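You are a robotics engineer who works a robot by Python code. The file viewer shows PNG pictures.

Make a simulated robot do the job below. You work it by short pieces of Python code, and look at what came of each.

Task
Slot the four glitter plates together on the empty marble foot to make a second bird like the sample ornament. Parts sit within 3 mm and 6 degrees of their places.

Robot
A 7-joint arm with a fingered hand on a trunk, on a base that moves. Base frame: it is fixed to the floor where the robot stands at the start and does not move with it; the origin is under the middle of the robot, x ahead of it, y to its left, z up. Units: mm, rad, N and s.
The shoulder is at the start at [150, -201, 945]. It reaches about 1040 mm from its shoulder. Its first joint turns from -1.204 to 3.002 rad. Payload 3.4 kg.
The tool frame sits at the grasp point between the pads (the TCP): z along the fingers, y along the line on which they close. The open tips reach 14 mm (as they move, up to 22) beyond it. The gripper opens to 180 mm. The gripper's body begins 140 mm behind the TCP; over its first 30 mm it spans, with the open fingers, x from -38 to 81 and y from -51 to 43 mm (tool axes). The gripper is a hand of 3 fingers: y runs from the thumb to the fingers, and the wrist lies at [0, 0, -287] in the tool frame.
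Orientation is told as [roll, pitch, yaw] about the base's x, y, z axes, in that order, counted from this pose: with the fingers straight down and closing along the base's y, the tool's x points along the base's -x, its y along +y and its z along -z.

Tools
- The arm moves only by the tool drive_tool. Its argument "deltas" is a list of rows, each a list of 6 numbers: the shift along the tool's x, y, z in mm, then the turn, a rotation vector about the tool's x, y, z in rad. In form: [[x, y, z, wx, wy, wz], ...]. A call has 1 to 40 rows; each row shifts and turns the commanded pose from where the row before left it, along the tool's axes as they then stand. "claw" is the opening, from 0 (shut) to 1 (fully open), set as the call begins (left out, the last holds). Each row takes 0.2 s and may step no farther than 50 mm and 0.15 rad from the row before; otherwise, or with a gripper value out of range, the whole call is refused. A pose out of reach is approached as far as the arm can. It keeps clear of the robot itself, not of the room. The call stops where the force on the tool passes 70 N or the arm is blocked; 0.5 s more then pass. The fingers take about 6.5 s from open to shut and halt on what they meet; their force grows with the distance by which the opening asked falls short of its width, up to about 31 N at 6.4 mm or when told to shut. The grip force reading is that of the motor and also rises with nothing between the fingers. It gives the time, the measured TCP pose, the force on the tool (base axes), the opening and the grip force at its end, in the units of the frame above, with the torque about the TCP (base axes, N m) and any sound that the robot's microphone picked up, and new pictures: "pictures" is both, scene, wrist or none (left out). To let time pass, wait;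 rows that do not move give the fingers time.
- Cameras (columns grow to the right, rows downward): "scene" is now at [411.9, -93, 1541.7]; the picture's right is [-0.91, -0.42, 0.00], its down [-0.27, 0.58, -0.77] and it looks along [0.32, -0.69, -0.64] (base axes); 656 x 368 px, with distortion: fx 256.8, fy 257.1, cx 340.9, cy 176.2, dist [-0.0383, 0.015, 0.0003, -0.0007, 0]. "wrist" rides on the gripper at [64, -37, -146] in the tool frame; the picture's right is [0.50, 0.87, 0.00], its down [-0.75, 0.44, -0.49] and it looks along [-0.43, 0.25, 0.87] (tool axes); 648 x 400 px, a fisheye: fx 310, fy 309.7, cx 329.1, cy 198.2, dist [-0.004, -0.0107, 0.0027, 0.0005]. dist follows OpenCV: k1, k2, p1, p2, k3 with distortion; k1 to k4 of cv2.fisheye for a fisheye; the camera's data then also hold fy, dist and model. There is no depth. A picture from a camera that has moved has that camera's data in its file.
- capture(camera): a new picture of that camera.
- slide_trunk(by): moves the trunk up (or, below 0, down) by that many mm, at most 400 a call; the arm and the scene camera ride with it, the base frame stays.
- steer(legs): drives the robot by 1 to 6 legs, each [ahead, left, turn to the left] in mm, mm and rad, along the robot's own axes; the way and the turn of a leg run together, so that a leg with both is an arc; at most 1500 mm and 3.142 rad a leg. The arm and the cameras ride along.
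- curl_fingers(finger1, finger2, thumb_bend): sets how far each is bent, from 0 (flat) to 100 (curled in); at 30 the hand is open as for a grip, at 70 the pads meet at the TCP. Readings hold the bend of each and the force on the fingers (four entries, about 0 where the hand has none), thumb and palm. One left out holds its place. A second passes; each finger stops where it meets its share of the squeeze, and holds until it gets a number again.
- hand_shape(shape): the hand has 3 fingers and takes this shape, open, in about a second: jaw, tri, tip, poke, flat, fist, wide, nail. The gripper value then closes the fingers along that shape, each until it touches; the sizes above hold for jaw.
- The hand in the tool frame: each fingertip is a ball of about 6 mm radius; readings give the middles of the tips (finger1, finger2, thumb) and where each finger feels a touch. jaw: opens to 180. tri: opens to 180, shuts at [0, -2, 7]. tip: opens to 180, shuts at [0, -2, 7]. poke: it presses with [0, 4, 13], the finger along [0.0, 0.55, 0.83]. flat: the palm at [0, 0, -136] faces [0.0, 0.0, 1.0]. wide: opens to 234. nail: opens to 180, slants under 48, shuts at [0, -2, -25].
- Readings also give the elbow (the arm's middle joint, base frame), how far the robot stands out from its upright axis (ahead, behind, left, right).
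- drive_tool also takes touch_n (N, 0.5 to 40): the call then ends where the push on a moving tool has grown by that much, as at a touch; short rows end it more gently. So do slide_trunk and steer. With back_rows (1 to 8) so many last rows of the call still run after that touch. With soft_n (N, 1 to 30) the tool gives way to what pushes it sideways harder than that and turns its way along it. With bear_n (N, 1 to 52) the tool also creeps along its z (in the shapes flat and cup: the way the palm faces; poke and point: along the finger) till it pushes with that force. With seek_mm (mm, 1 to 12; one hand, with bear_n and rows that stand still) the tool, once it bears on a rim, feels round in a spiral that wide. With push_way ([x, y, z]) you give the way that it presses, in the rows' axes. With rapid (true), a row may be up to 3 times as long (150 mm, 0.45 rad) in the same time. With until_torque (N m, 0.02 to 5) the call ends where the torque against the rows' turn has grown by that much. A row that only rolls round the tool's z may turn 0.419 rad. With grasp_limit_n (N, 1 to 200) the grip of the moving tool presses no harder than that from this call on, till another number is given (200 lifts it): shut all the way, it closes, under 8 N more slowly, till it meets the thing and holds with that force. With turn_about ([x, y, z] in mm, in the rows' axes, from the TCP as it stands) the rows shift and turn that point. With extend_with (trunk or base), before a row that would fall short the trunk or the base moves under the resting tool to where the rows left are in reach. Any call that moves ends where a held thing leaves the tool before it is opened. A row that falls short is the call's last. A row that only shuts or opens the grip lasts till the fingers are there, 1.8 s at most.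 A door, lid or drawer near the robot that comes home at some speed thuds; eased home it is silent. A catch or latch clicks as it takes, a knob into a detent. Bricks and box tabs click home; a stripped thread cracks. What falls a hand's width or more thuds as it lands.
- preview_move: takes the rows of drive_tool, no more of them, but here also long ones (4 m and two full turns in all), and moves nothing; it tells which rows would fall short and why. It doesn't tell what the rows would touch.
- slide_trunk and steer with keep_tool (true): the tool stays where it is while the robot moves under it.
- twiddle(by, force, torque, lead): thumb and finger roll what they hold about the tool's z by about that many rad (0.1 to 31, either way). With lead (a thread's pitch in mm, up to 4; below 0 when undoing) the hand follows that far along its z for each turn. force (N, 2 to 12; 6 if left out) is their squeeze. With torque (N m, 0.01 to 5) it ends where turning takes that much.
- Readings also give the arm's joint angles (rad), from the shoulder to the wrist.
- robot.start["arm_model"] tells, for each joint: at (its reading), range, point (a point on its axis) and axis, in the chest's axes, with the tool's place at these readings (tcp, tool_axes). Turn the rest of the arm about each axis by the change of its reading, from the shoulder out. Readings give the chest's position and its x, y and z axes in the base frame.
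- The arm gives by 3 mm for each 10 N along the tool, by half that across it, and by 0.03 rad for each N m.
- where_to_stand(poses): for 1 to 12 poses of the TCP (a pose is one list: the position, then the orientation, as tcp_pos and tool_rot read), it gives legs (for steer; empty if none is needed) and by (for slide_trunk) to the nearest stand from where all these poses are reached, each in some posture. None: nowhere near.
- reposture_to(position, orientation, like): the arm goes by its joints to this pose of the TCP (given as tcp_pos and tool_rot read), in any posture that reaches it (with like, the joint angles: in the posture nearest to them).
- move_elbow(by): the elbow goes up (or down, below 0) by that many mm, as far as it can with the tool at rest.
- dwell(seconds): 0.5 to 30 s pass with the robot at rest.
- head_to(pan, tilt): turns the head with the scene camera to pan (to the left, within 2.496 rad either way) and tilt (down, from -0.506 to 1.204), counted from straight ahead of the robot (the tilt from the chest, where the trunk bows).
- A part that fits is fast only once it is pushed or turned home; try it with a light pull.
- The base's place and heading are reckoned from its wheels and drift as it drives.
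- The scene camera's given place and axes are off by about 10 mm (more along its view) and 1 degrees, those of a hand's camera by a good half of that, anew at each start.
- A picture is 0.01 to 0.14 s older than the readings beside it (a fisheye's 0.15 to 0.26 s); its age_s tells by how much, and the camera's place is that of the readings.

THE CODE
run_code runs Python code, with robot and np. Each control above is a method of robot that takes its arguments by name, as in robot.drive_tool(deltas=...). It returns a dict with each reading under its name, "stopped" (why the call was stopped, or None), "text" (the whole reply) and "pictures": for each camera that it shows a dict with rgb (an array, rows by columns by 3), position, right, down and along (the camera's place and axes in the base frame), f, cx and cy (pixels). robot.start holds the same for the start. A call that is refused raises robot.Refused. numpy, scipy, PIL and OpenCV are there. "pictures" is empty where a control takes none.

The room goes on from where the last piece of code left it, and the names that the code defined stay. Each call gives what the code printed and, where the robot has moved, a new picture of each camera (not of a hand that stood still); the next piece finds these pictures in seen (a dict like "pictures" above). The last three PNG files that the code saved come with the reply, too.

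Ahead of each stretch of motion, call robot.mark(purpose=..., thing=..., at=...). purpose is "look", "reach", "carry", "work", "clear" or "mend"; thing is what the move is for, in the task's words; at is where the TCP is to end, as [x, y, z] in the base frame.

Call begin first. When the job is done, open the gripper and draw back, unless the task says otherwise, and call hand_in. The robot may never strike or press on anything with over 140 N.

Request:
begin()

```text
The code runs in /workdir/runs/start0.
t: 0.0
tcp_pos: [436.7, -78.4, 1087.1]
tool_rot: [0.001, 0.001, -0.001]
force: [1.4, 0.0, 0.5]
torque: [-0.02, 0.01, 0.02]
grip_width: 179.9
finger_force: 0.1
shape: jaw
bend: [30.0, 30.0, 30.0]
finger forces: [0.0, 0.1, 0.0, 0.1, 0.1, 0.0]
fingertips: [[82.6, 48.0, 7.1], [-83.1, 48.5, 7.3], [-0.5, -95.5, 6.5]]
joint angles: [2.897, 0.572, -1.525, 1.6, -0.768, 2.009, 2.803]
elbow: [370.8, -386.6, 1203.8]
trunk travel left (down, up): [-60.0, 482.0]
robot x, y, heading: [-1.5, -0.4, 0.001]
stands out: [550.0, 287.0, 265.0, 459.0]
chest position: [136.9, -3.0, 953.9]
chest axes: [[0.8954, 0.0015, -0.4453], [0.0, 1.0, 0.0034], [0.4453, -0.0031, 0.8954]]
head pan, tilt: [-1.136, 0.693]
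at 0 s; pictures: scene, wrist
```

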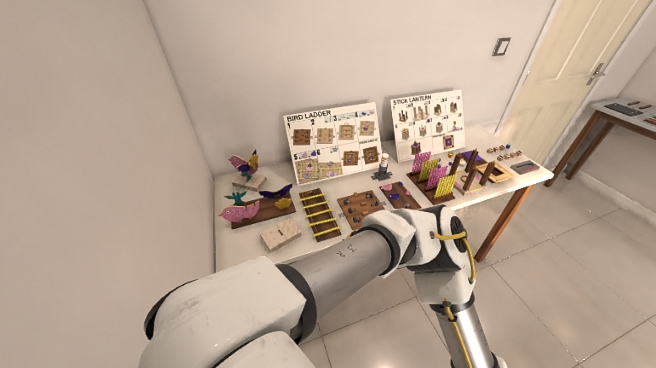

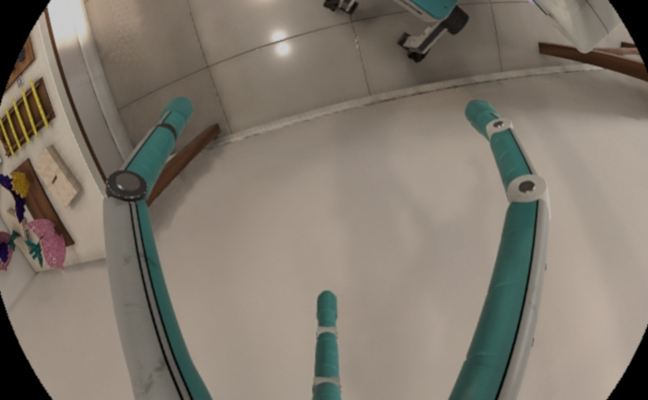

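```python
import cv2, json
from PIL import Image
s=robot.start
print({k:v for k,v in s.items() if k not in('pictures','text')})
for c,p in s['pictures'].items():
    print(c,{k:v for k,v in p.items() if k!='rgb'})
im=s['pictures']['scene']['rgb']
def crop(im,x0,y0,x1,y1,k,name):
    Image.fromarray(im[y0:y1,x0:x1]).resize(((x1-x0)*k,(y1-y0)*k),Image.BICUBIC).save(name)
crop(im,200,130,360,270,6,'a.png')
crop(s['pictures']['wrist']['rgb'],0,100,140,300,5,'b.png')
```

```text
{'stopped': None, 't': 0.0, 'tcp_pos': [436.7, -78.4, 1087.1], 'tool_rot': [0.001, 0.001, -0.001], 'force': [1.4, 0.0, 0.5], 'torque': [-0.02, 0.01, 0.02], 'grip_width': 179.9, 'finger_force': 0.1, 'shape': 'jaw', 'bend': [30.0, 30.0, 30.0], 'finger forces': [0.0, 0.1, 0.0, 0.1, 0.1, 0.0], 'fingertips': [[82.6, 48.0, 7.1], [-83.1, 48.5, 7.3], [-0.5, -95.5, 6.5]], 'joint angles': [2.897, 0.572, -1.525, 1.6, -0.768, 2.009, 2.803], 'elbow': [370.8, -386.6, 1203.8], 'trunk travel left (down, up)': [-60.0, 482.0], 'robot x, y, heading': [-1.5, -0.4, 0.001], 'stands out': [550.0, 287.0, 265.0, 459.0], 'chest position': [136.9, -3.0, 953.9], 'chest axes': [[0.8954, 0.0015, -0.4453], [0.0, 1.0, 0.0034], [0.4453, -0.0031, 0.8954]], 'head pan, tilt': [-1.136, 0.693], 'arm_model': {'at': [2.89637, 0.57282, -1.52577, 1.60047, -0.76812, 2.00887, 2.80335], 'range': [[-1.15192, 2.96706], [-0.40143, 2.56563], [-2.56563, 2.56563], [0.03491, 2.51327], [-2.86234, 2.86234], [-2.00713, 2.00713], [-3.00197, 3.00197]], 'point': [[14.8, -122.8, -0.6], [14.7, -197.7, -0.4], [37.6, -260.0, 94.0], [94.0, -378.4, 331.5], [109.6, -297.5, 416.2], [73.1, -68.6, 511.0], [97.8, -68.9, 461.9]], 'axis': [[-0.0015, -1.0, 0.0031], [0.9713, -0.0022, -0.2377], [0.1989, -0.5397, 0.818], [-0.9762, -0.0356, 0.2139], [0.0803, 0.8567, 0.5095],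 [-0.842, 0.3319, -0.4253], [0.449, -0.0059, -0.8935]], 'slides': [False, False, False, False, False, False, False], 'tcp': [202.1, -70.3, 254.4], 'tool_axes': [[-0.8935, 0.0, -0.449], [0.0027, 1.0, -0.0053], [0.449, -0.0059, -0.8935]]}}
scene {'position': array([ 411.9,  -93. , 1541.7]), 'right': array([-0.9067, -0.4218,  0.0033]), 'down': array([-0.2737,  0.5824, -0.7655]), 'along': array([ 0.321 , -0.6949, -0.6435]), 'f': 256.8, 'cx': 340.9, 'cy': 176.2, 'fy': 257.1, 'dist': array([-0.0383,  0.015 ,  0.0003, -0.0007,  0.    ]), 'model': 'radial', 'age_s': 0.037}
wrist {'position': array([ 372.8, -116. , 1233.8]), 'right': array([-0.4996,  0.8662,  0.0011]), 'down': array([0.755 , 0.4348, 0.4909]), 'along': array([ 0.4248,  0.246 , -0.8713]), 'f': 310.0, 'cx': 329.1, 'cy': 198.2, 'fy': 309.7, 'dist': array([-0.004 , -0.0107,  0.0027,  0.0005]), 'model': 'fisheye', 'age_s': 0.247}
at 0 s; pictures: a.png, b.png
```

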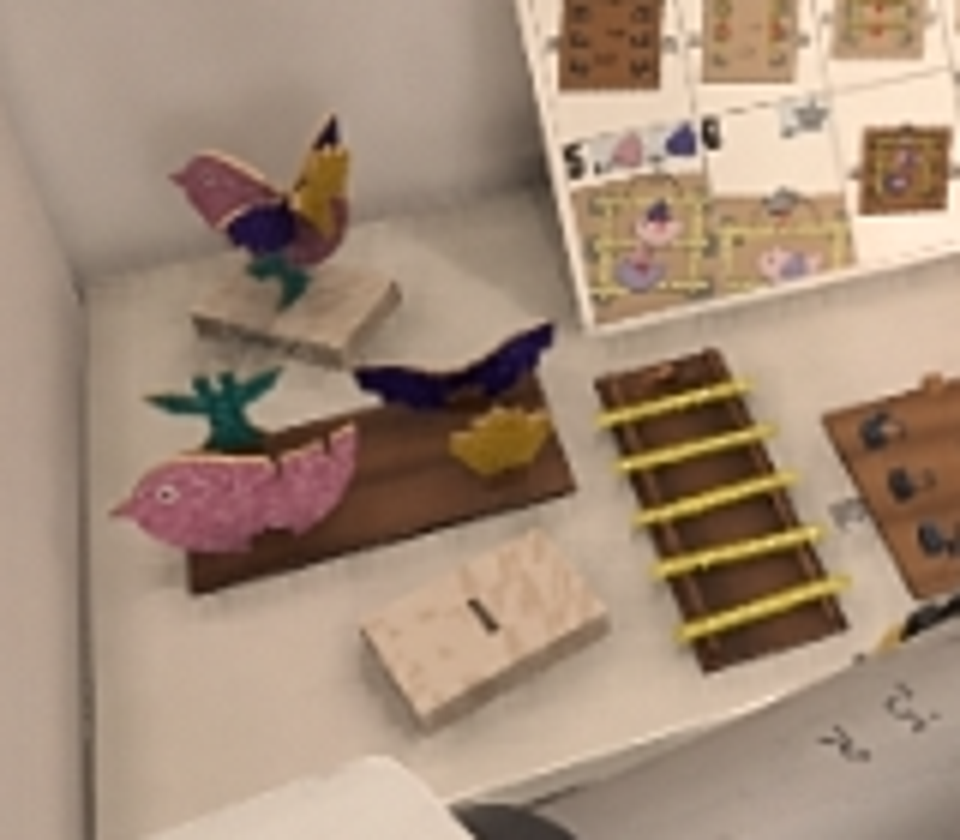

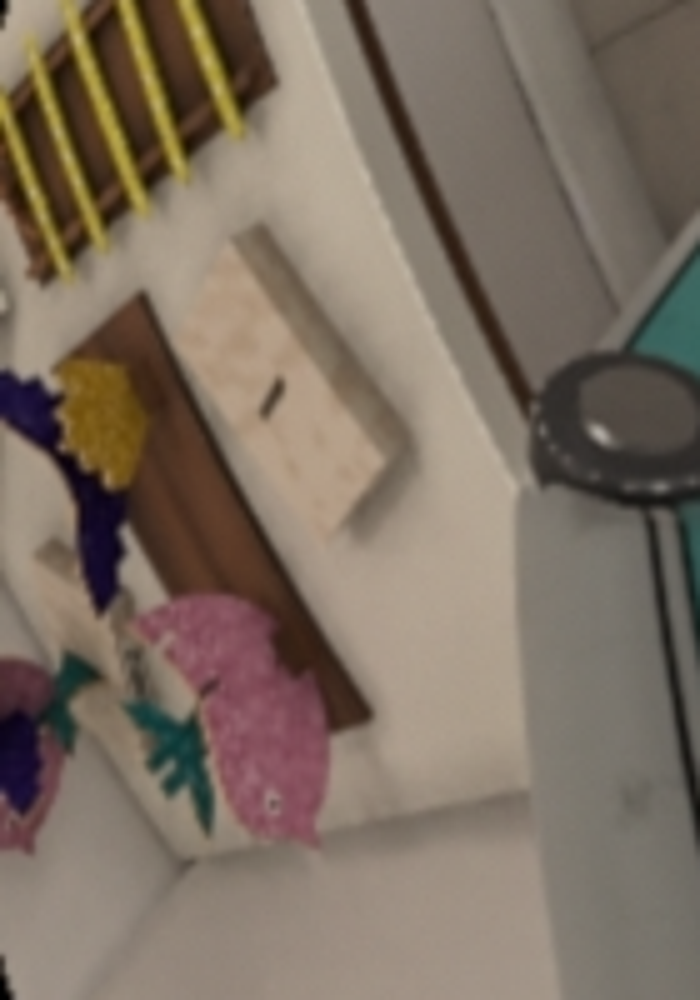

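```python
from scipy.spatial.transform import Rotation as Rot
np.set_printoptions(precision=3,suppress=True,linewidth=150)
def K(p): return np.array([[p['f'],0,p['cx']],[0,p['fy'],p['cy']],[0,0,1.]])
def RC(p): return np.array([p['right'],p['down'],p['along']]).T
def ray(p,u,v):
    pt=np.array([[[u,v]]],float)
    if p['model']=='fisheye':
        xd=np.array([(u-p['cx'])/p['f'],(v-p['cy'])/p['fy']]); td=np.linalg.norm(xd); t=td;k=p['dist']
        for i in range(20): t=td/(1+k[0]*t**2+k[1]*t**4+k[2]*t**6+k[3]*t**8)
        d=np.r_[np.sin(t)*xd/max(td,1e-9),np.cos(t)]
    else:
        n=cv2.undistortPoints(pt,K(p),np.array(p['dist']))[0,0]; d=np.r_[n,1]
    d=RC(p)@d
    return np.array(p['position'],float),d/np.linalg.norm(d)
def proj(p,P):
    P=np.atleast_2d(np.array(P,float)); q=(P-p['position'])@RC(p); k=p['dist']
    if p['model']=='fisheye':
        r=np.hypot(q[:,0],q[:,1]); t=np.arctan2(r,q[:,2]); td=t*(1+k[0]*t**2+k[1]*t**4+k[2]*t**6+k[3]*t**8)
        x=q[:,:2]/np.maximum(r,1e-9)[:,None]*td[:,None]
        return x*[p['f'],p['fy']]+[p['cx'],p['cy']]
    return cv2.projectPoints(q,np.zeros(3),np.zeros(3),K(p),np.array(k))[0][:,0]
def tri(obs):
    A=np.zeros((3,3));b=np.zeros(3);rs=[]
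    for p,u,v in obs:
        o,d=ray(p,u,v);M=np.eye(3)-np.outer(d,d);A+=M;b+=M@o;rs.append((o,M))
    X=np.linalg.solve(A,b)
    return X,[round(float(np.linalg.norm(M@(X-o))),1) for o,M in rs]
def onz(p,u,v,z):
    o,d=ray(p,u,v);return o+d*(z-o[2])/d[2]
S0=s['pictures']['scene'];W0=s['pictures']['wrist']
def A_(x,y):return (S0,200+(x+.5)/6-.5,130+(y+.5)/6-.5)
def B_(x,y):return (W0,(x+.5)/5-.5,100+(y+.5)/5-.5)
for n,a,b in [('slot',(483,616),(272,399)),('eye',(167,493),(272,803)),('beak',(111,514),(318,846)),('rackFL',(192,594),(371,717)),('rackFR',(577,489),(145,292)),('m1',(421,722),(390,460)),('m2',(608,610),(232,238)),('m3',(361,627),(329,536)),('yellow',(497,440),(100,420)),('tealL',(147,400),(210,835)),('corner',(85,290),(190,862))]:
    print(n,*tri([A_(*a),B_(*b)]))
```

```text
slot [ 844.642 -526.232  798.537] [6.4, 6.4]
eye [1034.749 -487.874  856.701] [6.9, 6.9]
beak [1063.388 -466.959  845.669] [6.8, 6.8]
rackFL [1029.256 -473.933  780.797] [7.0, 7.0]
rackFR [ 863.711 -655.221  772.221] [6.7, 6.7]
m1 [ 834.292 -449.34   798.72 ] [5.1, 5.1]
m2 [ 782.602 -565.251  791.942] [5.9, 5.9]
m3 [ 911.902 -493.956  789.353] [6.8, 6.8]
yellow [ 899.877 -632.017  826.15 ] [9.1, 9.1]
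tealL [1099.055 -540.636  860.704] [7.7, 7.7]
corner [1315.437 -666.583  777.065] [9.2, 9.2]
at 0 s; pictures: none, as the robot has not moved
```

```python
crop(im,180,60,600,300,3,'a.png')
for n,uv in [('edge1',(275,263.5)),('edge2',(340,240.5)),('edge3',(470,201.5)),('FRcorner',(553,175)),('backL',(214,178)),('left',(215.5,268)),('back',(285,160.5)),('backR',(478,124))]:
    print(n,onz(S0,*uv,768))
for n,uv in [('floorwall1',(230,137)),('fw2',(370,96)),('fw3',(560,68)),('leg',(216,131))]:
    print(n,onz(W0,*uv,0))
print(onz(S0,481,261,0))
print([m for m in dir(robot) if not m.startswith('_')])
```

```text
edge1 [ 806.077 -423.696  768.   ]
edge2 [ 648.583 -600.057  768.   ]
edge3 [  232.229 -1010.549   768.   ]
FRcorner [ -126.162 -1373.171   768.   ]
backL [1328.392 -664.892  768.   ]
left [ 974.246 -325.081  768.   ]
back [1105.334 -920.053  768.   ]
backR [  231.553 -1758.646   768.   ]
floorwall1 [ 925.13  -287.403    0.   ]
fw2 [486.077 139.526   0.   ]
fw3 [-179.172  822.941    0.   ]
leg [ 929.38  -355.746    0.   ]
[  -56.046 -1353.066     0.   ]
['Refused', 'start']
at 0 s; pictures: a.png
```

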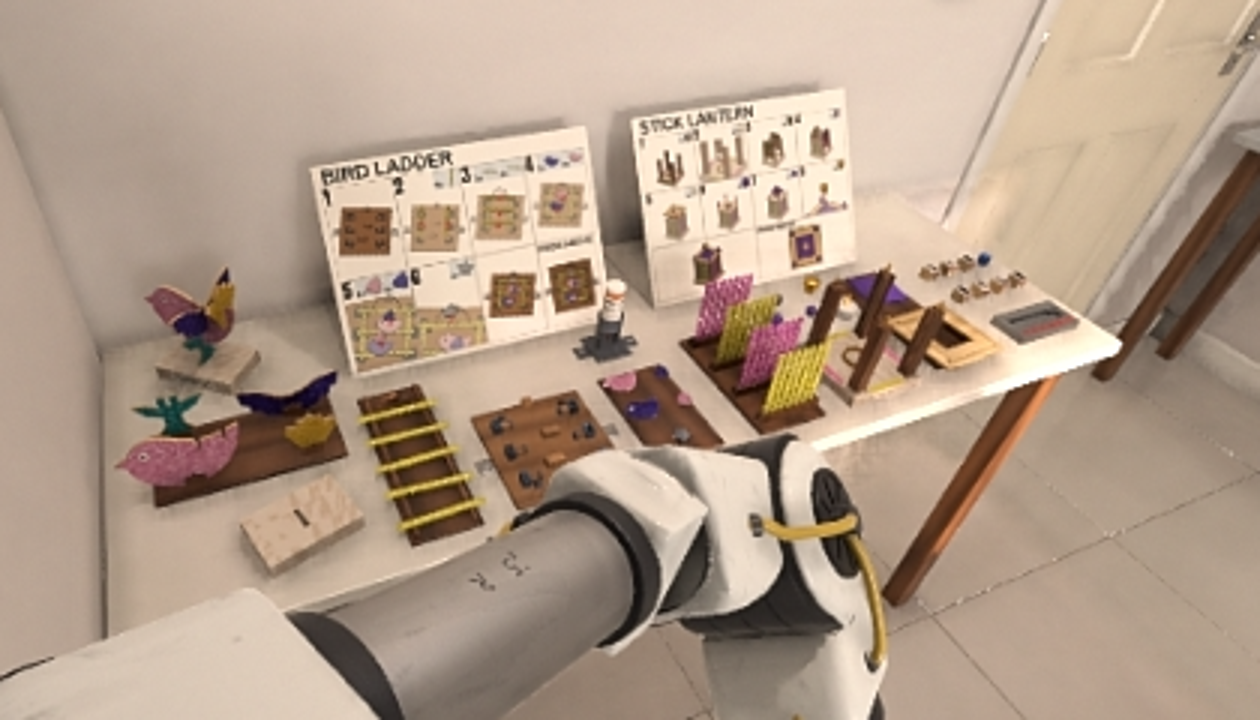

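```python
H=-0.777
ea=np.array([np.cos(H),np.sin(H),0]);el=np.array([-np.sin(H),np.cos(H),0]);ez=np.array([0,0,1.])
def T2B(a,l,z): return a*ea+l*el+z*ez
def B2T(P): P=np.array(P); return np.stack([P@ea,P@el,P@ez],-1)
for y0 in (0.794,-2.348):
  for dy in (1.83,-1.31):
    poses=[[*T2B(1162,335,860),0,0,y0],[*T2B(1080,325,860),0,0,y0],[*T2B(1162,180,850),0,0,y0],[*T2B(1084,180,830),0,0,y0],[*T2B(1162,335,1000),0,0,y0],
       [*T2B(970,216,850),0,0,y0+dy],[*T2B(970,216,1000),0,0,y0+dy],[*T2B(970,216,1000),0,0,y0+.26]]
    r=robot.where_to_stand(poses=[list(map(float,p)) for p in poses]);print(y0,dy,r['text'])
```

```text
0.794 1.83 legs: [[450.0, -375.0, 0.0]]
by: 0.0
0.794 -1.31 legs: [[450.0, -375.0, 0.0]]
by: 0.0
-2.348 1.83 legs: [[450.0, -375.0, 0.0]]
by: 0.0
-2.348 -1.31 legs: [[450.0, -375.0, 0.0]]
by: 0.0
at 0 s; pictures: scene, wrist
```

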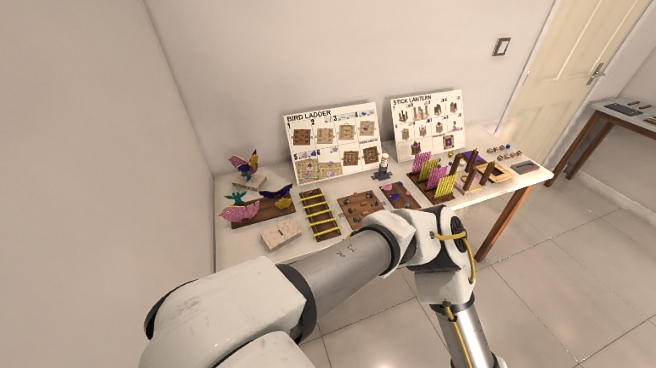

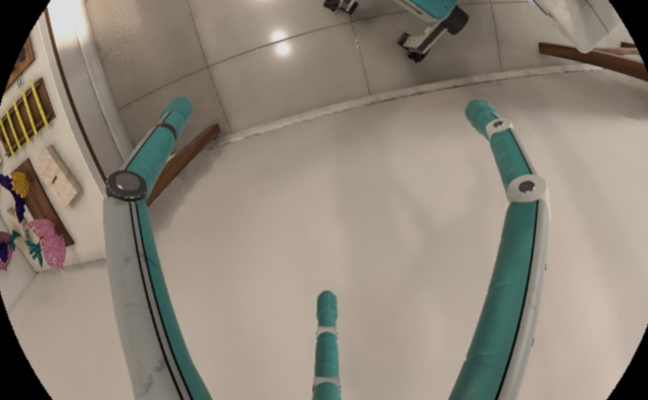

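```python
from scipy.optimize import least_squares
AM=s['arm_model']
R0=np.diag([-1.,1,-1])
def rpy2R(r): return Rot.from_euler('xyz',r).as_matrix()@R0
def R2rpy(R): return Rot.from_matrix(R@R0.T).as_euler('xyz')
def fk(q,cp,ca):
    R=np.eye(3);t=np.zeros(3);pts=[]
    for i in range(7):
        ax=np.array(AM['axis'][i]);ax=ax/np.linalg.norm(ax);p=np.array(AM['point'][i])
        pts.append(R@p+t)
        Ri=Rot.from_rotvec(ax*(q[i]-AM['at'][i])).as_matrix()
        t=R@(p-Ri@p)+t;R=R@Ri
    C=np.array(ca).T
    return C@(R@AM['tcp']+t)+cp, C@R@np.array(AM['tool_axes']).T, np.array(pts)@C.T+cp
lo,hi=np.array(AM['range']).T
def ik(P,R,q0,cp,ca,w=3):
    def f(q):
        p,r,_=fk(q,cp,ca);return np.r_[p-P,300*Rot.from_matrix(r@R.T).as_rotvec(),w*(q-q0)]
    o=least_squares(f,np.clip(q0,lo+1e-3,hi-1e-3),bounds=(lo,hi));return o.x,np.linalg.norm(o.fun[:6])
q0=np.array(s['joint angles'])
print(fk(q0,s['chest position'],s['chest axes']))
for dz in (0,150,300):
  cp=np.array(s['chest position'])+[520,110,dz]
  for yw in (1.571,-1.571+2*np.pi):
    q=q0.copy();q[6]-=yw
    for P in [(1162,335,860),(1162,335,980),(1084,180,830),(970,216,850),(970,216,1000)]:
        q,e=ik(np.array(P),rpy2R([0,0,yw]),q,cp,s['chest axes']);print(dz,round(yw,2),P,q,round(e,1),fk(q,cp,s['chest axes'])[2][3])
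```

```text
(array([ 430.908,  -73.471, 1091.842]), array([[-1.   , -0.001,  0.005],
       [-0.001,  1.   , -0.002],
       [-0.005, -0.002, -1.   ]]), array([[ 149.885, -125.776,  946.355],
       [ 149.884, -200.677,  946.324],
       [ 212.412, -263.155, 1020.519],
       [ 368.597, -382.008, 1207.847],
       [ 420.152, -301.32 , 1277.082],
       [ 429.411,  -72.781, 1379.05 ],
       [ 429.712,  -72.888, 1324.087]]))
0 1.57 (1162, 335, 860) [ 2.49  -0.199 -1.81   0.84  -1.017  1.641  1.004] 0.1 [1005.185   16.007 1105.329]
0 1.57 (1162, 335, 980) [ 2.618 -0.329 -1.791  0.46  -0.947  1.89   0.829] 0.1 [ 967.646   63.426 1137.85 ]
0 1.57 (1084, 180, 830) [ 2.546  0.282 -1.8    1.591 -1.074  1.499  1.232] 0.1 [1001.941 -167.832 1127.666]
0 1.57 (970, 216, 850) [ 2.645  0.212 -1.719  1.797 -0.98   1.444  1.5  ] 0.0 [ 984.582 -140.571 1164.445]
0 1.57 (970, 216, 1000) [ 2.8    0.196 -1.599  1.526 -0.814  1.717  1.377] 0.0 [ 945.16  -134.028 1213.622]
0 4.71 (1162, 335, 860) [ 2.49  -0.199 -1.81   0.84  -1.017  1.641 -2.138] 0.1 [1005.171   16.089 1105.305]
0 4.71 (1162, 335, 980) [ 2.618 -0.33  -1.792  0.459 -0.947  1.89  -2.313] 0.1 [ 967.614   63.557 1137.793]
0 4.71 (1084, 180, 830) [ 2.546  0.282 -1.8    1.591 -1.074  1.499 -1.909] 0.1 [1001.95  -167.774 1127.673]
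0 4.71 (970, 216, 850) [ 2.645  0.212 -1.719  1.797 -0.98   1.444 -1.641] 0.0 [ 984.586 -140.523 1164.45 ]
0 4.71 (970, 216, 1000) [ 2.8    0.196 -1.6    1.526 -0.814  1.717 -1.764] 0.0 [ 945.164 -133.977 1213.626]
150 1.57 (1162, 335, 860) [ 2.293 -0.167 -1.881  1.001 -1.154  1.427  1.097] 0.1 [1033.57     3.574 1185.411]
150 1.57 (1162, 335, 980) [ 2.441 -0.185 -1.797  0.889 -1.067  1.605  1.035] 0.0 [1013.788   10.66  1239.681]
150 1.57 (1084, 180, 830) [ 2.349  0.264 -1.916  1.68  -1.278  1.292  1.32 ] 0.1 [1033.142 -162.118 1206.023]
150 1.57 (970, 216, 850) [ 2.429  0.16  -1.854  1.904 -1.249  1.253  1.634] 0.0 [1027.524 -121.667 1238.548]
150 1.57 (970, 216, 1000) [ 2.598  0.213 -1.668  1.793 -1.019  1.485  1.528] 0.0 [ 993.651 -140.754 1300.694]
150 4.71 (1162, 335, 860) [ 2.293 -0.168 -1.882  1.001 -1.154  1.427 -2.045] 0.1 [1033.556    3.644 1185.393]
150 4.71 (1162, 335, 980) [ 2.441 -0.185 -1.798  0.888 -1.067  1.605 -2.107] 0.0 [1013.774   10.738 1239.66 ]
150 4.71 (1084, 180, 830) [ 2.349  0.264 -1.916  1.68  -1.278  1.292 -1.822] 0.1 [1033.151 -162.062 1206.028]
150 4.71 (970, 216, 850) [ 2.429  0.16  -1.854  1.903 -1.249  1.253 -1.507] 0.0 [1027.526 -121.623 1238.554]
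150 4.71 (970, 216, 1000) [ 2.598  0.213 -1.668  1.792 -1.019  1.485 -1.614] 0.0 [ 993.655 -140.707 1300.7  ]
300 1.57 (1162, 335, 860) [ 2.068 -0.2   -1.982  0.961 -1.287  1.255  1.107] 0.1 [1041.385   14.497 1248.875]
300 1.57 (1162, 335, 980) [ 2.24  -0.167 -1.881  1.007 -1.204  1.401  1.109] 0.0 [1037.817    3.529 1315.868]
300 1.57 (1084, 180, 830) [ 2.14   0.198 -2.06   1.613 -1.468  1.102  1.363] 0.1 [1051.958 -138.693 1274.618]
300 1.57 (970, 216, 850) [ 2.191  0.081 -2.025  1.854 -1.527  1.105  1.725] 0.0 [1052.838  -92.921 1295.602]
300 1.57 (970, 216, 1000) [ 2.39   0.168 -1.815  1.902 -1.28   1.294  1.648] 0.0 [1032.206 -124.435 1375.464]
300 4.71 (1162, 335, 860) [ 2.068 -0.2   -1.982  0.961 -1.287  1.255 -2.035] 0.1 [1041.366   14.565 1248.858]
300 4.71 (1162, 335, 980) [ 2.24  -0.167 -1.881  1.006 -1.204  1.401 -2.032] 0.0 [1037.802    3.598 1315.853]
300 4.71 (1084, 180, 830) [ 2.14   0.198 -2.06   1.613 -1.468  1.102 -1.779] 0.1 [1051.965 -138.638 1274.622]
300 4.71 (970, 216, 850) [ 2.191  0.08  -2.025  1.854 -1.527  1.105 -1.416] 0.0 [1052.836  -92.877 1295.617]
300 4.71 (970, 216, 1000) [ 2.39   0.168 -1.816  1.902 -1.28   1.294 -1.493] 0.0 [1032.205 -124.391 1375.478]
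at 0 s; pictures: none, as the robot has not moved
```

```python
def show(r):
    print({k:r[k] for k in ('stopped','t','tcp_pos','tool_rot','force','torque','grip_width','finger_force','fingertips','joint angles') if k in r})
robot.mark(purpose="reach",thing="glitter plates",at=[float(x) for x in T2B(977,32,1087)])
r=robot.steer(legs=[[0,0,H],[540,110,0]]);print(r['text'])
S1=r['pictures']['scene']
```

```text
t: 5.5
tcp_pos: [717.5, -663.3, 1087.0]
tool_rot: [0.002, 0.002, -0.782]
force: [0.2, -0.6, 0.3]
torque: [0.0, 0.02, 0.04]
grip_width: 179.9
finger_force: 0.1
shape: jaw
bend: [30.0, 30.0, 30.0]
finger forces: [0.0, 0.0, 0.1, 0.0, 0.0, 0.1]
fingertips: [[82.6, 48.0, 7.1], [-83.1, 48.5, 7.3], [-0.5, -95.5, 6.5]]
joint angles: [2.896, 0.574, -1.525, 1.6, -0.768, 2.009, 2.803]
elbow: [455.7, -830.6, 1206.1]
trunk travel left (down, up): [-60.0, 482.0]
robot x, y, heading: [465.2, -297.8, -0.78]
stands out: [551.0, 282.0, 267.0, 460.0]
chest position: [558.2, -398.3, 952.7]
chest axes: [[0.6364, -0.6297, -0.4454], [0.7045, 0.7096, 0.0034], [0.3139, -0.316, 0.8953]]
head pan, tilt: [-1.136, 0.693]
at 6 s; pictures: scene, wrist
```

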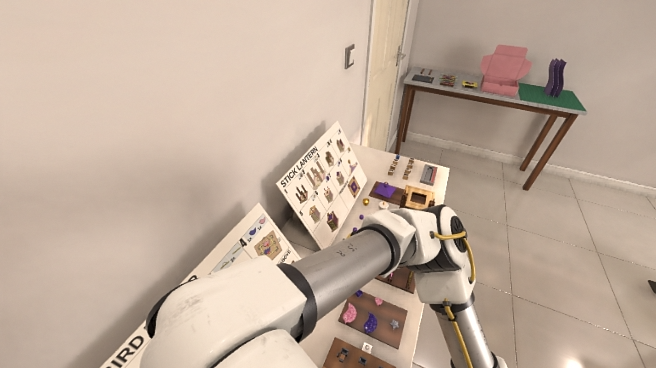

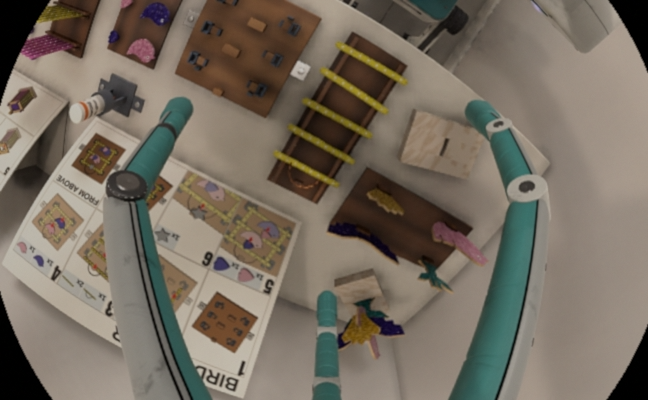

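```python
W1=seen['wrist']
robot.mark(purpose="look",thing="glitter plates and marble foot",at=r['tcp_pos'])
r=robot.head_to(pan=0.35,tilt=0.8);show(r)
S2=r['pictures']['scene'];print({k:v for k,v in S2.items() if k!='rgb'})
crop(W1['rgb'],310,90,510,380,4,'b.png')
```

```text
{'stopped': None, 't': 7.5, 'tcp_pos': [717.6, -662.9, 1087.2], 'tool_rot': [0.002, 0.002, -0.782], 'force': [0.4, -0.5, -0.3], 'torque': [0.03, -0.01, 0.0], 'grip_width': 179.9, 'finger_force': 0.1, 'fingertips': [[82.6, 48.0, 7.1], [-83.1, 48.5, 7.3], [-0.5, -95.5, 6.5]], 'joint angles': [2.896, 0.574, -1.525, 1.6, -0.768, 2.009, 2.803]}
{'position': array([ 804.5, -601.8, 1531.8]), 'right': array([-0.417, -0.909, -0.005]), 'down': array([-0.653,  0.303, -0.694]), 'along': array([ 0.632, -0.286, -0.72 ]), 'f': 256.8, 'cx': 340.9, 'cy': 176.2, 'fy': 257.1, 'dist': array([-0.038,  0.015,  0.   , -0.001,  0.   ]), 'model': 'radial', 'age_s': 0.049}
at 8 s; pictures: scene, wrist, b.png
```

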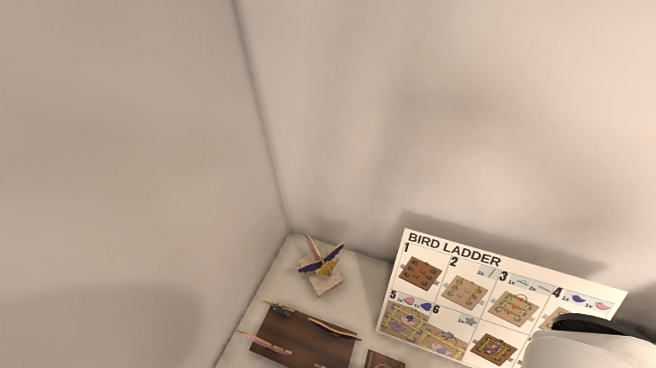

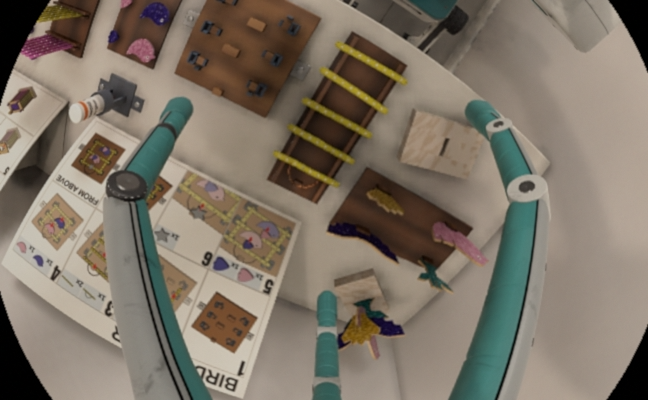

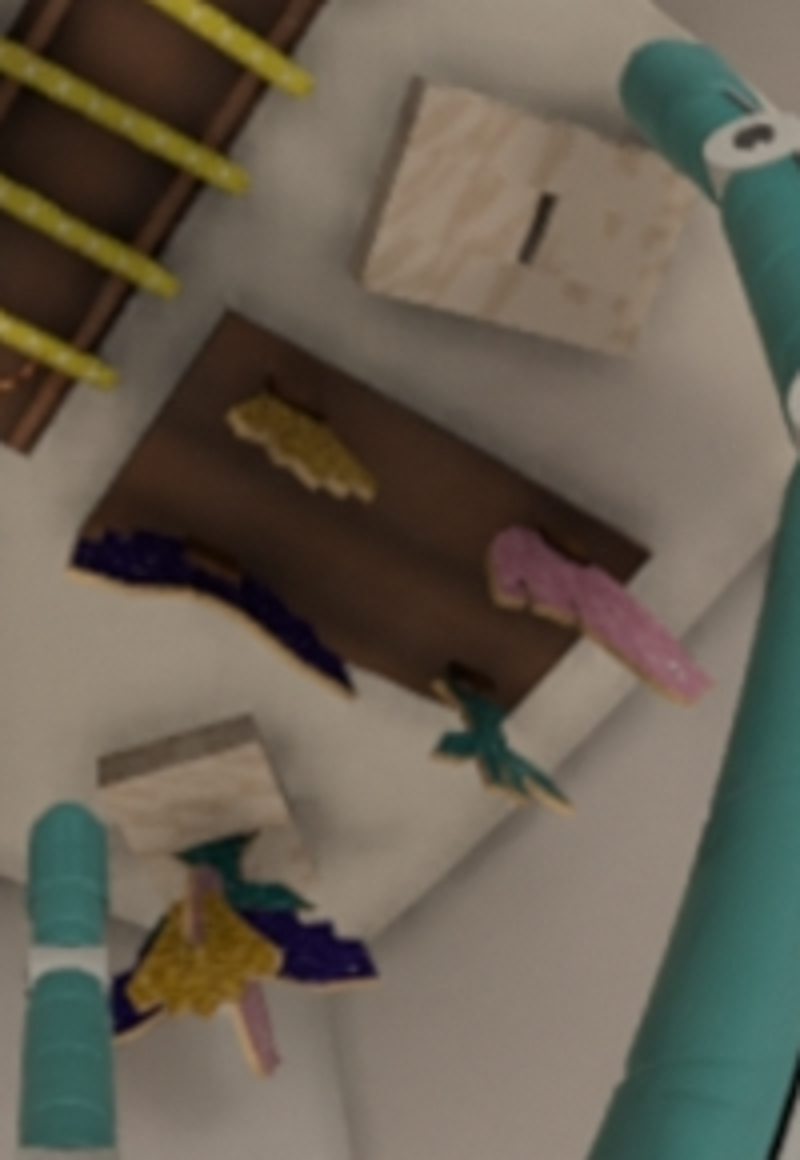

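```python
r=robot.head_to(pan=0.35,tilt=1.2);show(r)
S3=r['pictures']['scene'];print({k:v for k,v in S3.items() if k!='rgb'})
def cap(cam,n=4):
    ps=[robot.capture(camera=cam)['pictures'][cam] for i in range(n)]
    p=dict(ps[-1]);p['rgb']=np.mean([q['rgb'].astype(float) for q in ps],0).round().astype(np.uint8)
    for k in('position','right','down','along'):p[k]=np.mean([q[k] for q in ps],0)
    return p
S3=cap('scene');W1=cap('wrist')
crop(S3['rgb'],230,110,390,330,5,'a.png')
crop(S2['rgb'],230,220,390,368,5,'c.png')
```

```text
{'stopped': None, 't': 8.8, 'tcp_pos': [717.6, -663.0, 1087.2], 'tool_rot': [0.002, 0.002, -0.782], 'force': [0.1, -0.6, 0.3], 'torque': [-0.01, -0.02, 0.03], 'grip_width': 179.9, 'finger_force': 0.1, 'fingertips': [[82.6, 48.0, 7.1], [-83.1, 48.5, 7.3], [-0.5, -95.5, 6.5]], 'joint angles': [2.896, 0.574, -1.525, 1.6, -0.768, 2.009, 2.803]}
{'position': array([ 777.4, -589.2, 1501.1]), 'right': array([-0.417, -0.909, -0.005]), 'down': array([-0.848,  0.39 , -0.36 ]), 'along': array([ 0.329, -0.146, -0.933]), 'f': 256.8, 'cx': 340.9, 'cy': 176.2, 'fy': 257.1, 'dist': array([-0.038,  0.015,  0.   , -0.001,  0.   ]), 'model': 'radial', 'age_s': 0.025}
at 9 s; pictures: scene, wrist, a.png, c.png
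```

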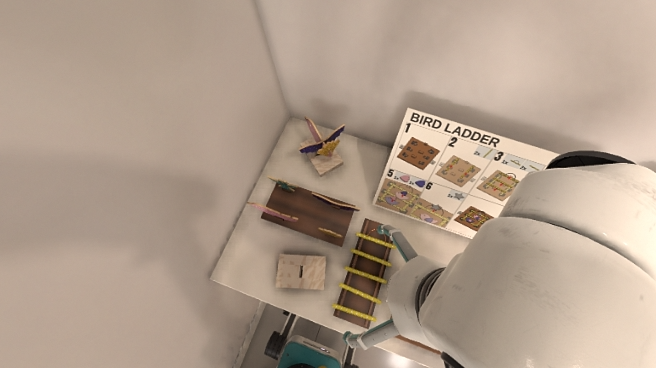

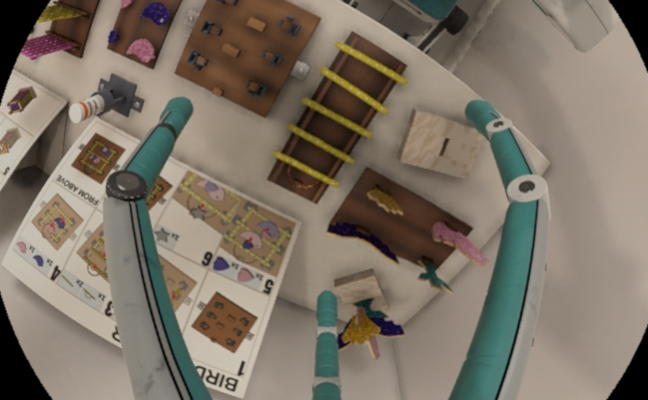

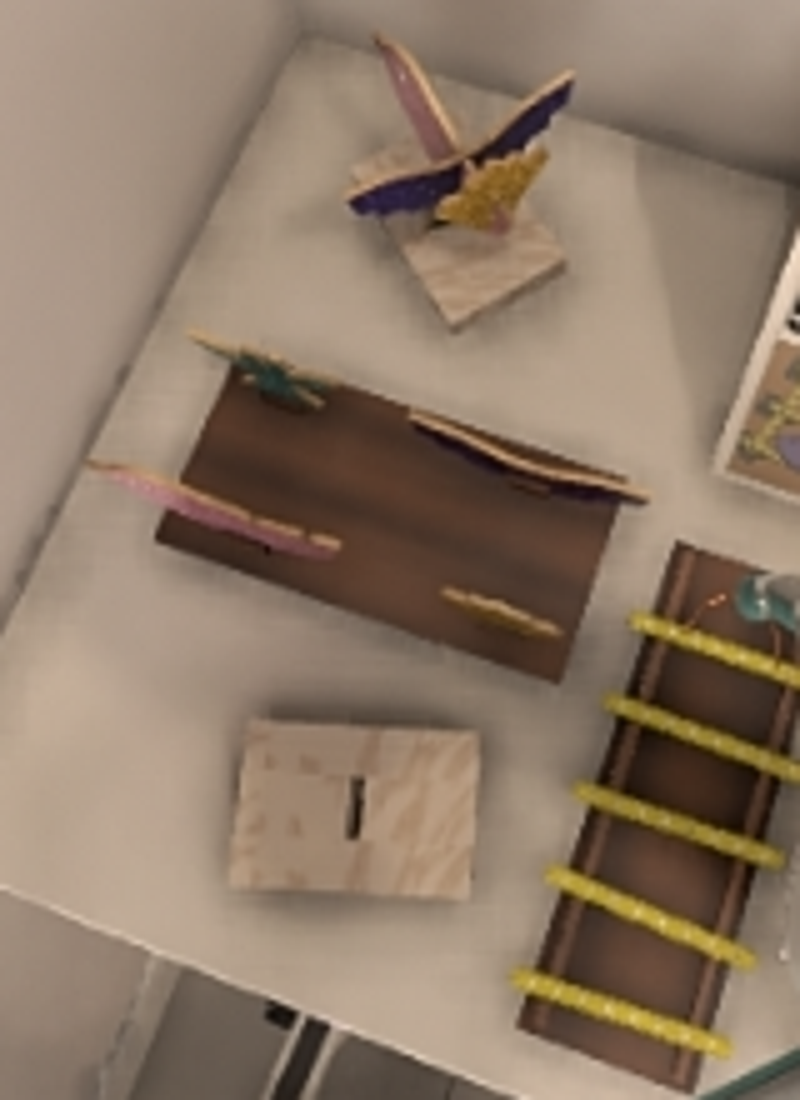

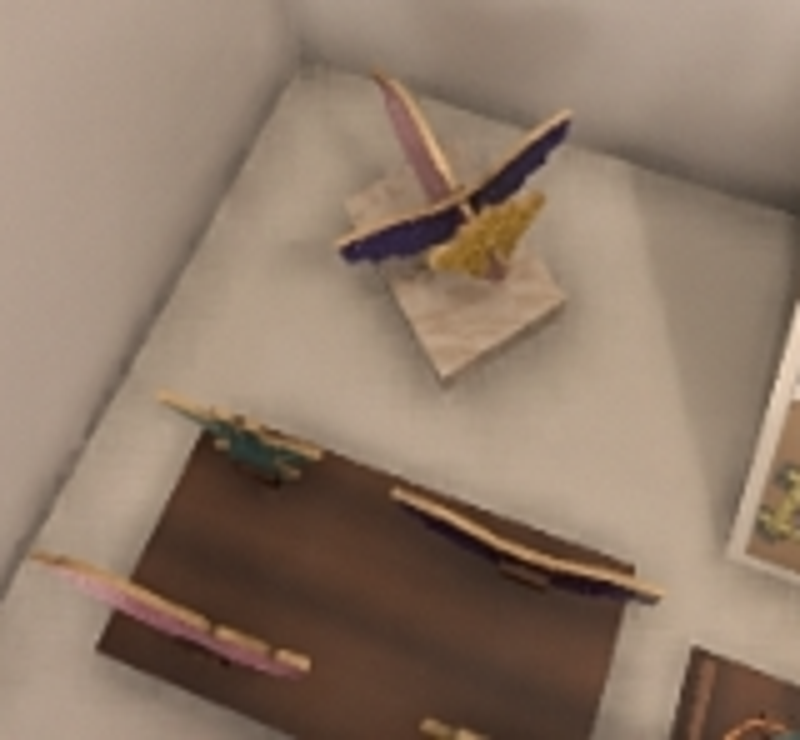

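```python
def mk(p,x0,y0,k): return lambda x,y:(p,x0+(x+.5)/k-.5,y0+(y+.5)/k-.5)
C_=mk(S3,230,110,5);D_=mk(W1,310,90,4)
pts={'slotN':(None,(354,838),(549,196)),'slotF':(None,(358,777),(526,263)),
'rackFL':((192,590),(156,540),(652,553)),'rackFR':((577,487),(558,683),(229,311)),
'mNR':((608,610),(470,897),(427,84)),'mFR':((537,530),(478,733),(365,286)),'mFL':((361,627),(249,720),(628,357)),
'beak':((111,514),(88,464),(713,686)),'tealL':((147,400),(190,335),(570,808)),'tealR':((282,368),(345,387),(435,755)),
'navyL':((356,370),(411,411),(355,695)),'navyR':((553,322),(650,499),(70,569)),'yelL':((451,436),(442,592),(374,494)),'yelR':((545,412),(562,632),(228,416))}
for n,(a,c,d) in pts.items():
    X,e=tri([C_(*c),D_(*d)]);print(n,B2T(X),e,end=' | ')
    if a: X,e=tri([A_(*a),C_(*c),D_(*d)]);print(B2T(X),e,end='')
    print()
def rect(p,O,eu,ev,w,h,k):
    # O top-left, eu right, ev down ; w,h mm ; k px/mm
    U,V=np.meshgrid((np.arange(int(w*k))+.5)/k,(np.arange(int(h*k))+.5)/k)
    P=O+U[...,None]*eu+V[...,None]*ev
    uv=proj(p,P.reshape(-1,3)).reshape(U.shape+(2,)).astype(np.float32)
    return cv2.remap(p['rgb'],uv[...,0],uv[...,1],cv2.INTER_CUBIC)
ims=[rect(p,T2B(a,440,900),-el,-ez,380,140,3) for a in(1080,1160) for p in (S0,W0)]
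Image.fromarray(np.vstack(ims)).save('a.png')
```

```text
slotN [933.922 219.548 808.583] [8.4, 8.4] | 
slotF [961.204 228.953 807.97 ] [8.0, 8.0] | 
rackFL [1038.638  383.21   799.833] [9.6, 9.6] | [1038.719  381.411  806.296] [4.1, 10.0, 9.8]
rackFR [1041.94   146.465  793.435] [9.5, 9.5] | [1040.577  145.651  806.65 ] [3.9, 9.6, 10.3]
mNR [926.56  155.179 801.989] [7.0, 7.0] | [927.768 152.523 820.775] [3.2, 7.8, 7.9]
mFR [1001.936  177.639  812.413] [8.1, 8.1] | [1001.979  177.454  820.485] [4.0, 8.2, 8.7]
mFL [968.4   292.575 810.948] [8.7, 8.7] | [968.568 290.125 817.801] [1.7, 9.1, 8.6]
beak [1056.724  410.147  863.109] [9.8, 9.8] | [1057.143  410.029  866.278] [3.8, 10.1, 9.9]
tealL [1135.192  384.181  877.691] [10.1, 10.1] | [1135.929  385.495  878.318] [3.0, 10.2, 10.3]
tealR [1132.786  294.698  885.588] [8.5, 8.5] | [1136.859  301.713  878.271] [5.5, 9.0, 9.5]
navyL [1139.548  264.482  857.179] [8.6, 8.6] | [1138.676  263.485  861.378] [2.0, 8.8, 8.6]
navyR [1135.217  129.135  865.046] [9.8, 9.8] | [1136.726  131.708  864.238] [5.0, 9.2, 11.0]
yelL [1058.808  215.081  850.384] [9.3, 9.3] | [1058.022  213.932  859.647] [4.5, 9.5, 10.0]
yelR [1060.792  151.032  845.445] [9.2, 9.2] | [1060.123  152.156  856.555] [7.6, 8.9, 11.2]
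at 9 s; pictures: a.png
```

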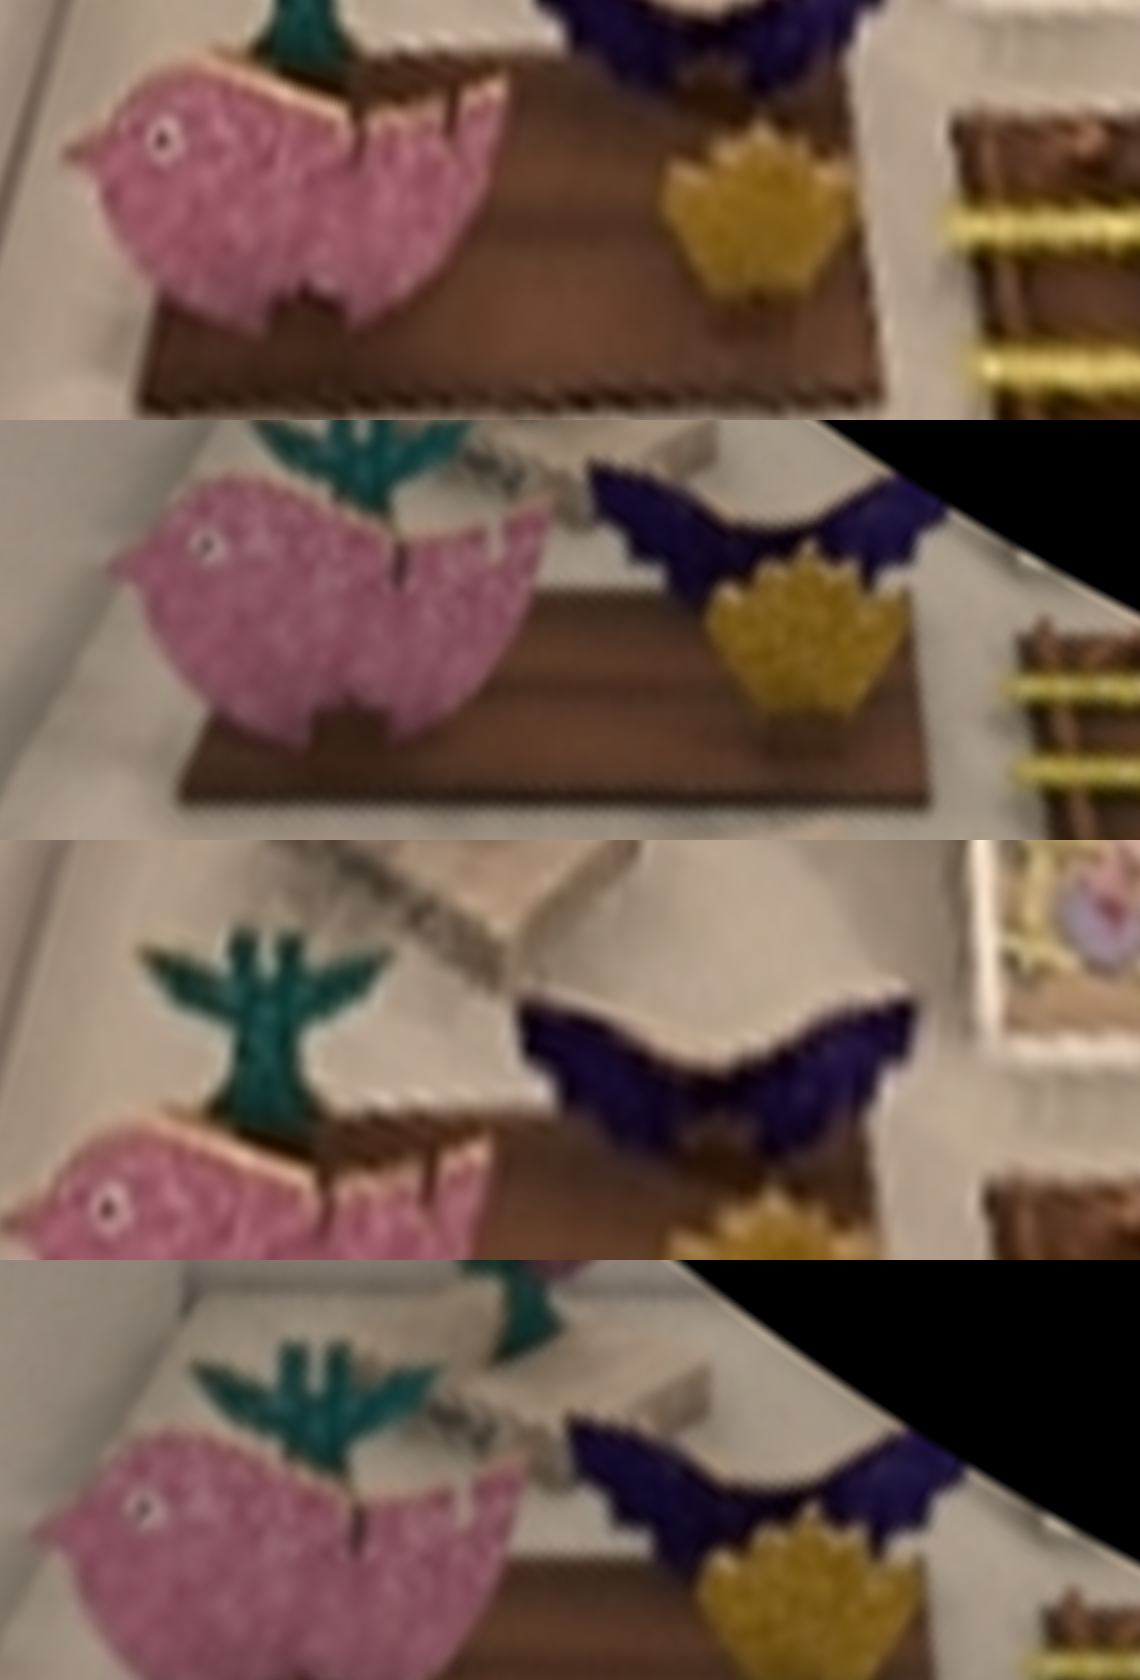

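```python
last=r
def pose(r=None):
    r=r or last
    return np.array(r['tcp_pos'],float),rpy2R(r['tool_rot'])
def rows_path(way,start=None,step=30,astep=0.12,ease=True):
    # way: list of (P,R); smooth polyline sampled into rows
    P,R=start or pose()
    nodes=[(P,R)]+[(np.array(p,float),q) for p,q in way]
    L=[max(np.linalg.norm(b[0]-a[0])/step,np.linalg.norm(Rot.from_matrix(a[1].T@b[1]).as_rotvec())/astep,1e-6) for a,b in zip(nodes,nodes[1:])]
    rows=[];cp,cR=P,R
    for i,((a,Ra),(b,Rb)) in enumerate(zip(nodes,nodes[1:])):
        n=int(np.ceil(L[i]));w=np.ones(n)
        if ease and L[i]>1.5:
            if i==0:w=np.r_[.5,w]
            if i==len(L)-1:w=np.r_[w,.5]
        rv=Rot.from_matrix(Ra.T@Rb).as_rotvec()
        for t in np.cumsum(w)/w.sum():
            p=a+(b-a)*t;q=Ra@Rot.from_rotvec(rv*t).as_matrix()
            rows.append([float(x) for x in np.r_[cR.T@(p-cp),Rot.from_matrix(cR.T@q).as_rotvec()]]);cp,cR=p,q
    return rows
def st(r):
    print('stop:',r['stopped'],'t',r['t'],'T',B2T(r['tcp_pos']).round(1),'rot',r['tool_rot'],'F',B2T(r['force']).round(1),'M',B2T(r['torque']).round(2),'w',r['grip_width'],'ff',r['finger_force'],r['finger forces'],'tips',r['fingertips'],'q',r['joint angles'])
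def go(way,step=30,astep=0.12,ease=True,start=None,**kw):
    global last
    last=robot.drive_tool(deltas=rows_path(way,start,step,astep,ease),**kw);st(last);return last
def Ry(y,ro=0,pi=0): return rpy2R([ro,pi,y])
def mark(p,t,P): robot.mark(purpose=p,thing=t,at=[round(float(x),1) for x in P])
views={}
def snap(name,n=5,cam='wrist'):
    p=cap(cam,n);p['tcp']=pose();p['tips']=np.array(last['fingertips']);views[name]=p;return p
W1['tcp']=pose();W1['tips']=np.array(last['fingertips']);views['W1']=W1
way=[(T2B(975,170,975),Ry(H+0.45))]
print(robot.preview_move(deltas=rows_path(way))['text'])
mark('reach','teal glitter plate (stand)',T2B(1145,340,870))
go(way,claw=0.35)
```

```text
every row is in reach
fingertips at the last pose, as now bent (base frame): [[751.0, -488.0, 969.0], [908.0, -541.0, 969.0], [783.0, -651.0, 969.0]]
stop: None t 11.7 T [973.5 171.8 976.4] rot [-0.001, 0.005, -0.327] F [-0.2 -0.1 -0.1] M [-0.01 -0.01  0.01] w 63.4 ff 0.0 [0.1, 0.0, 0.0, 0.0, 0.0, 0.0] tips [[32.1, 18.3, 7.5], [-33.1, 18.8, 7.5], [0.3, -37.4, 6.9]] q [2.709, 0.297, -1.487, 1.696, -0.881, 1.745, 2.608]
at 12 s; pictures: scene, wrist
```

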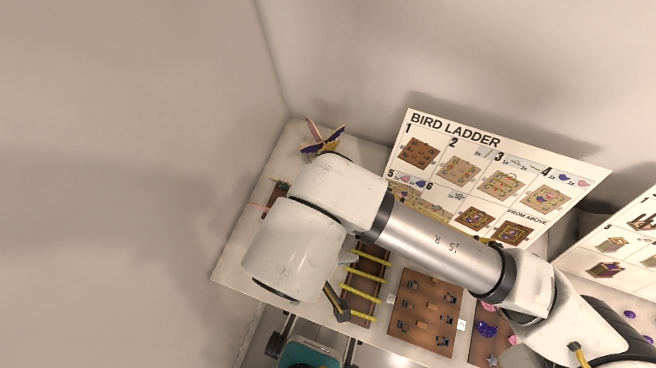

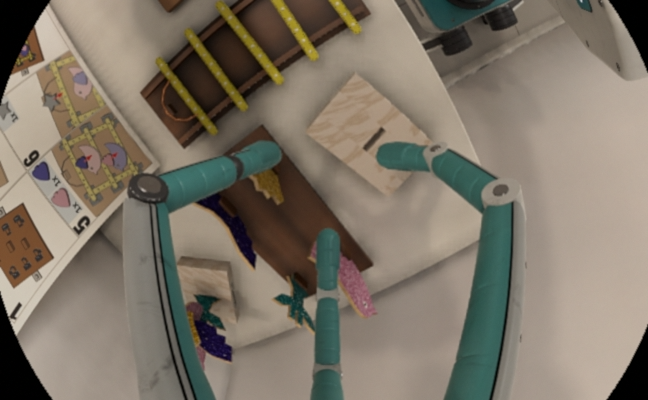

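```python
W2=snap('W2')
crop(W2['rgb'],170,60,450,370,4,'a.png')
P,R=W2['tcp']
print(proj(W2,W2['tips']@R.T+P))
print(R.T@(W2['position']-P),R.T@RC(W2))
P,R=W1['tcp']
print(proj(W1,W1['tips']@R.T+P))
print(R.T@(W1['position']-P),R.T@RC(W1))
```

```text
[[387.402 147.096]
 [326.703 234.941]
 [265.439 147.098]]
[  64.889  -36.058 -144.641] [[ 0.5   -0.753 -0.428]
 [ 0.866  0.434  0.247]
 [-0.    -0.494  0.869]]
[[481.858 103.329]
 [329.978 298.218]
 [176.014 104.159]]
[  65.621  -38.091 -147.546] [[ 0.499 -0.754 -0.426]
 [ 0.866  0.434  0.246]
 [-0.001 -0.493  0.87 ]]
at 12 s; pictures: a.png
```

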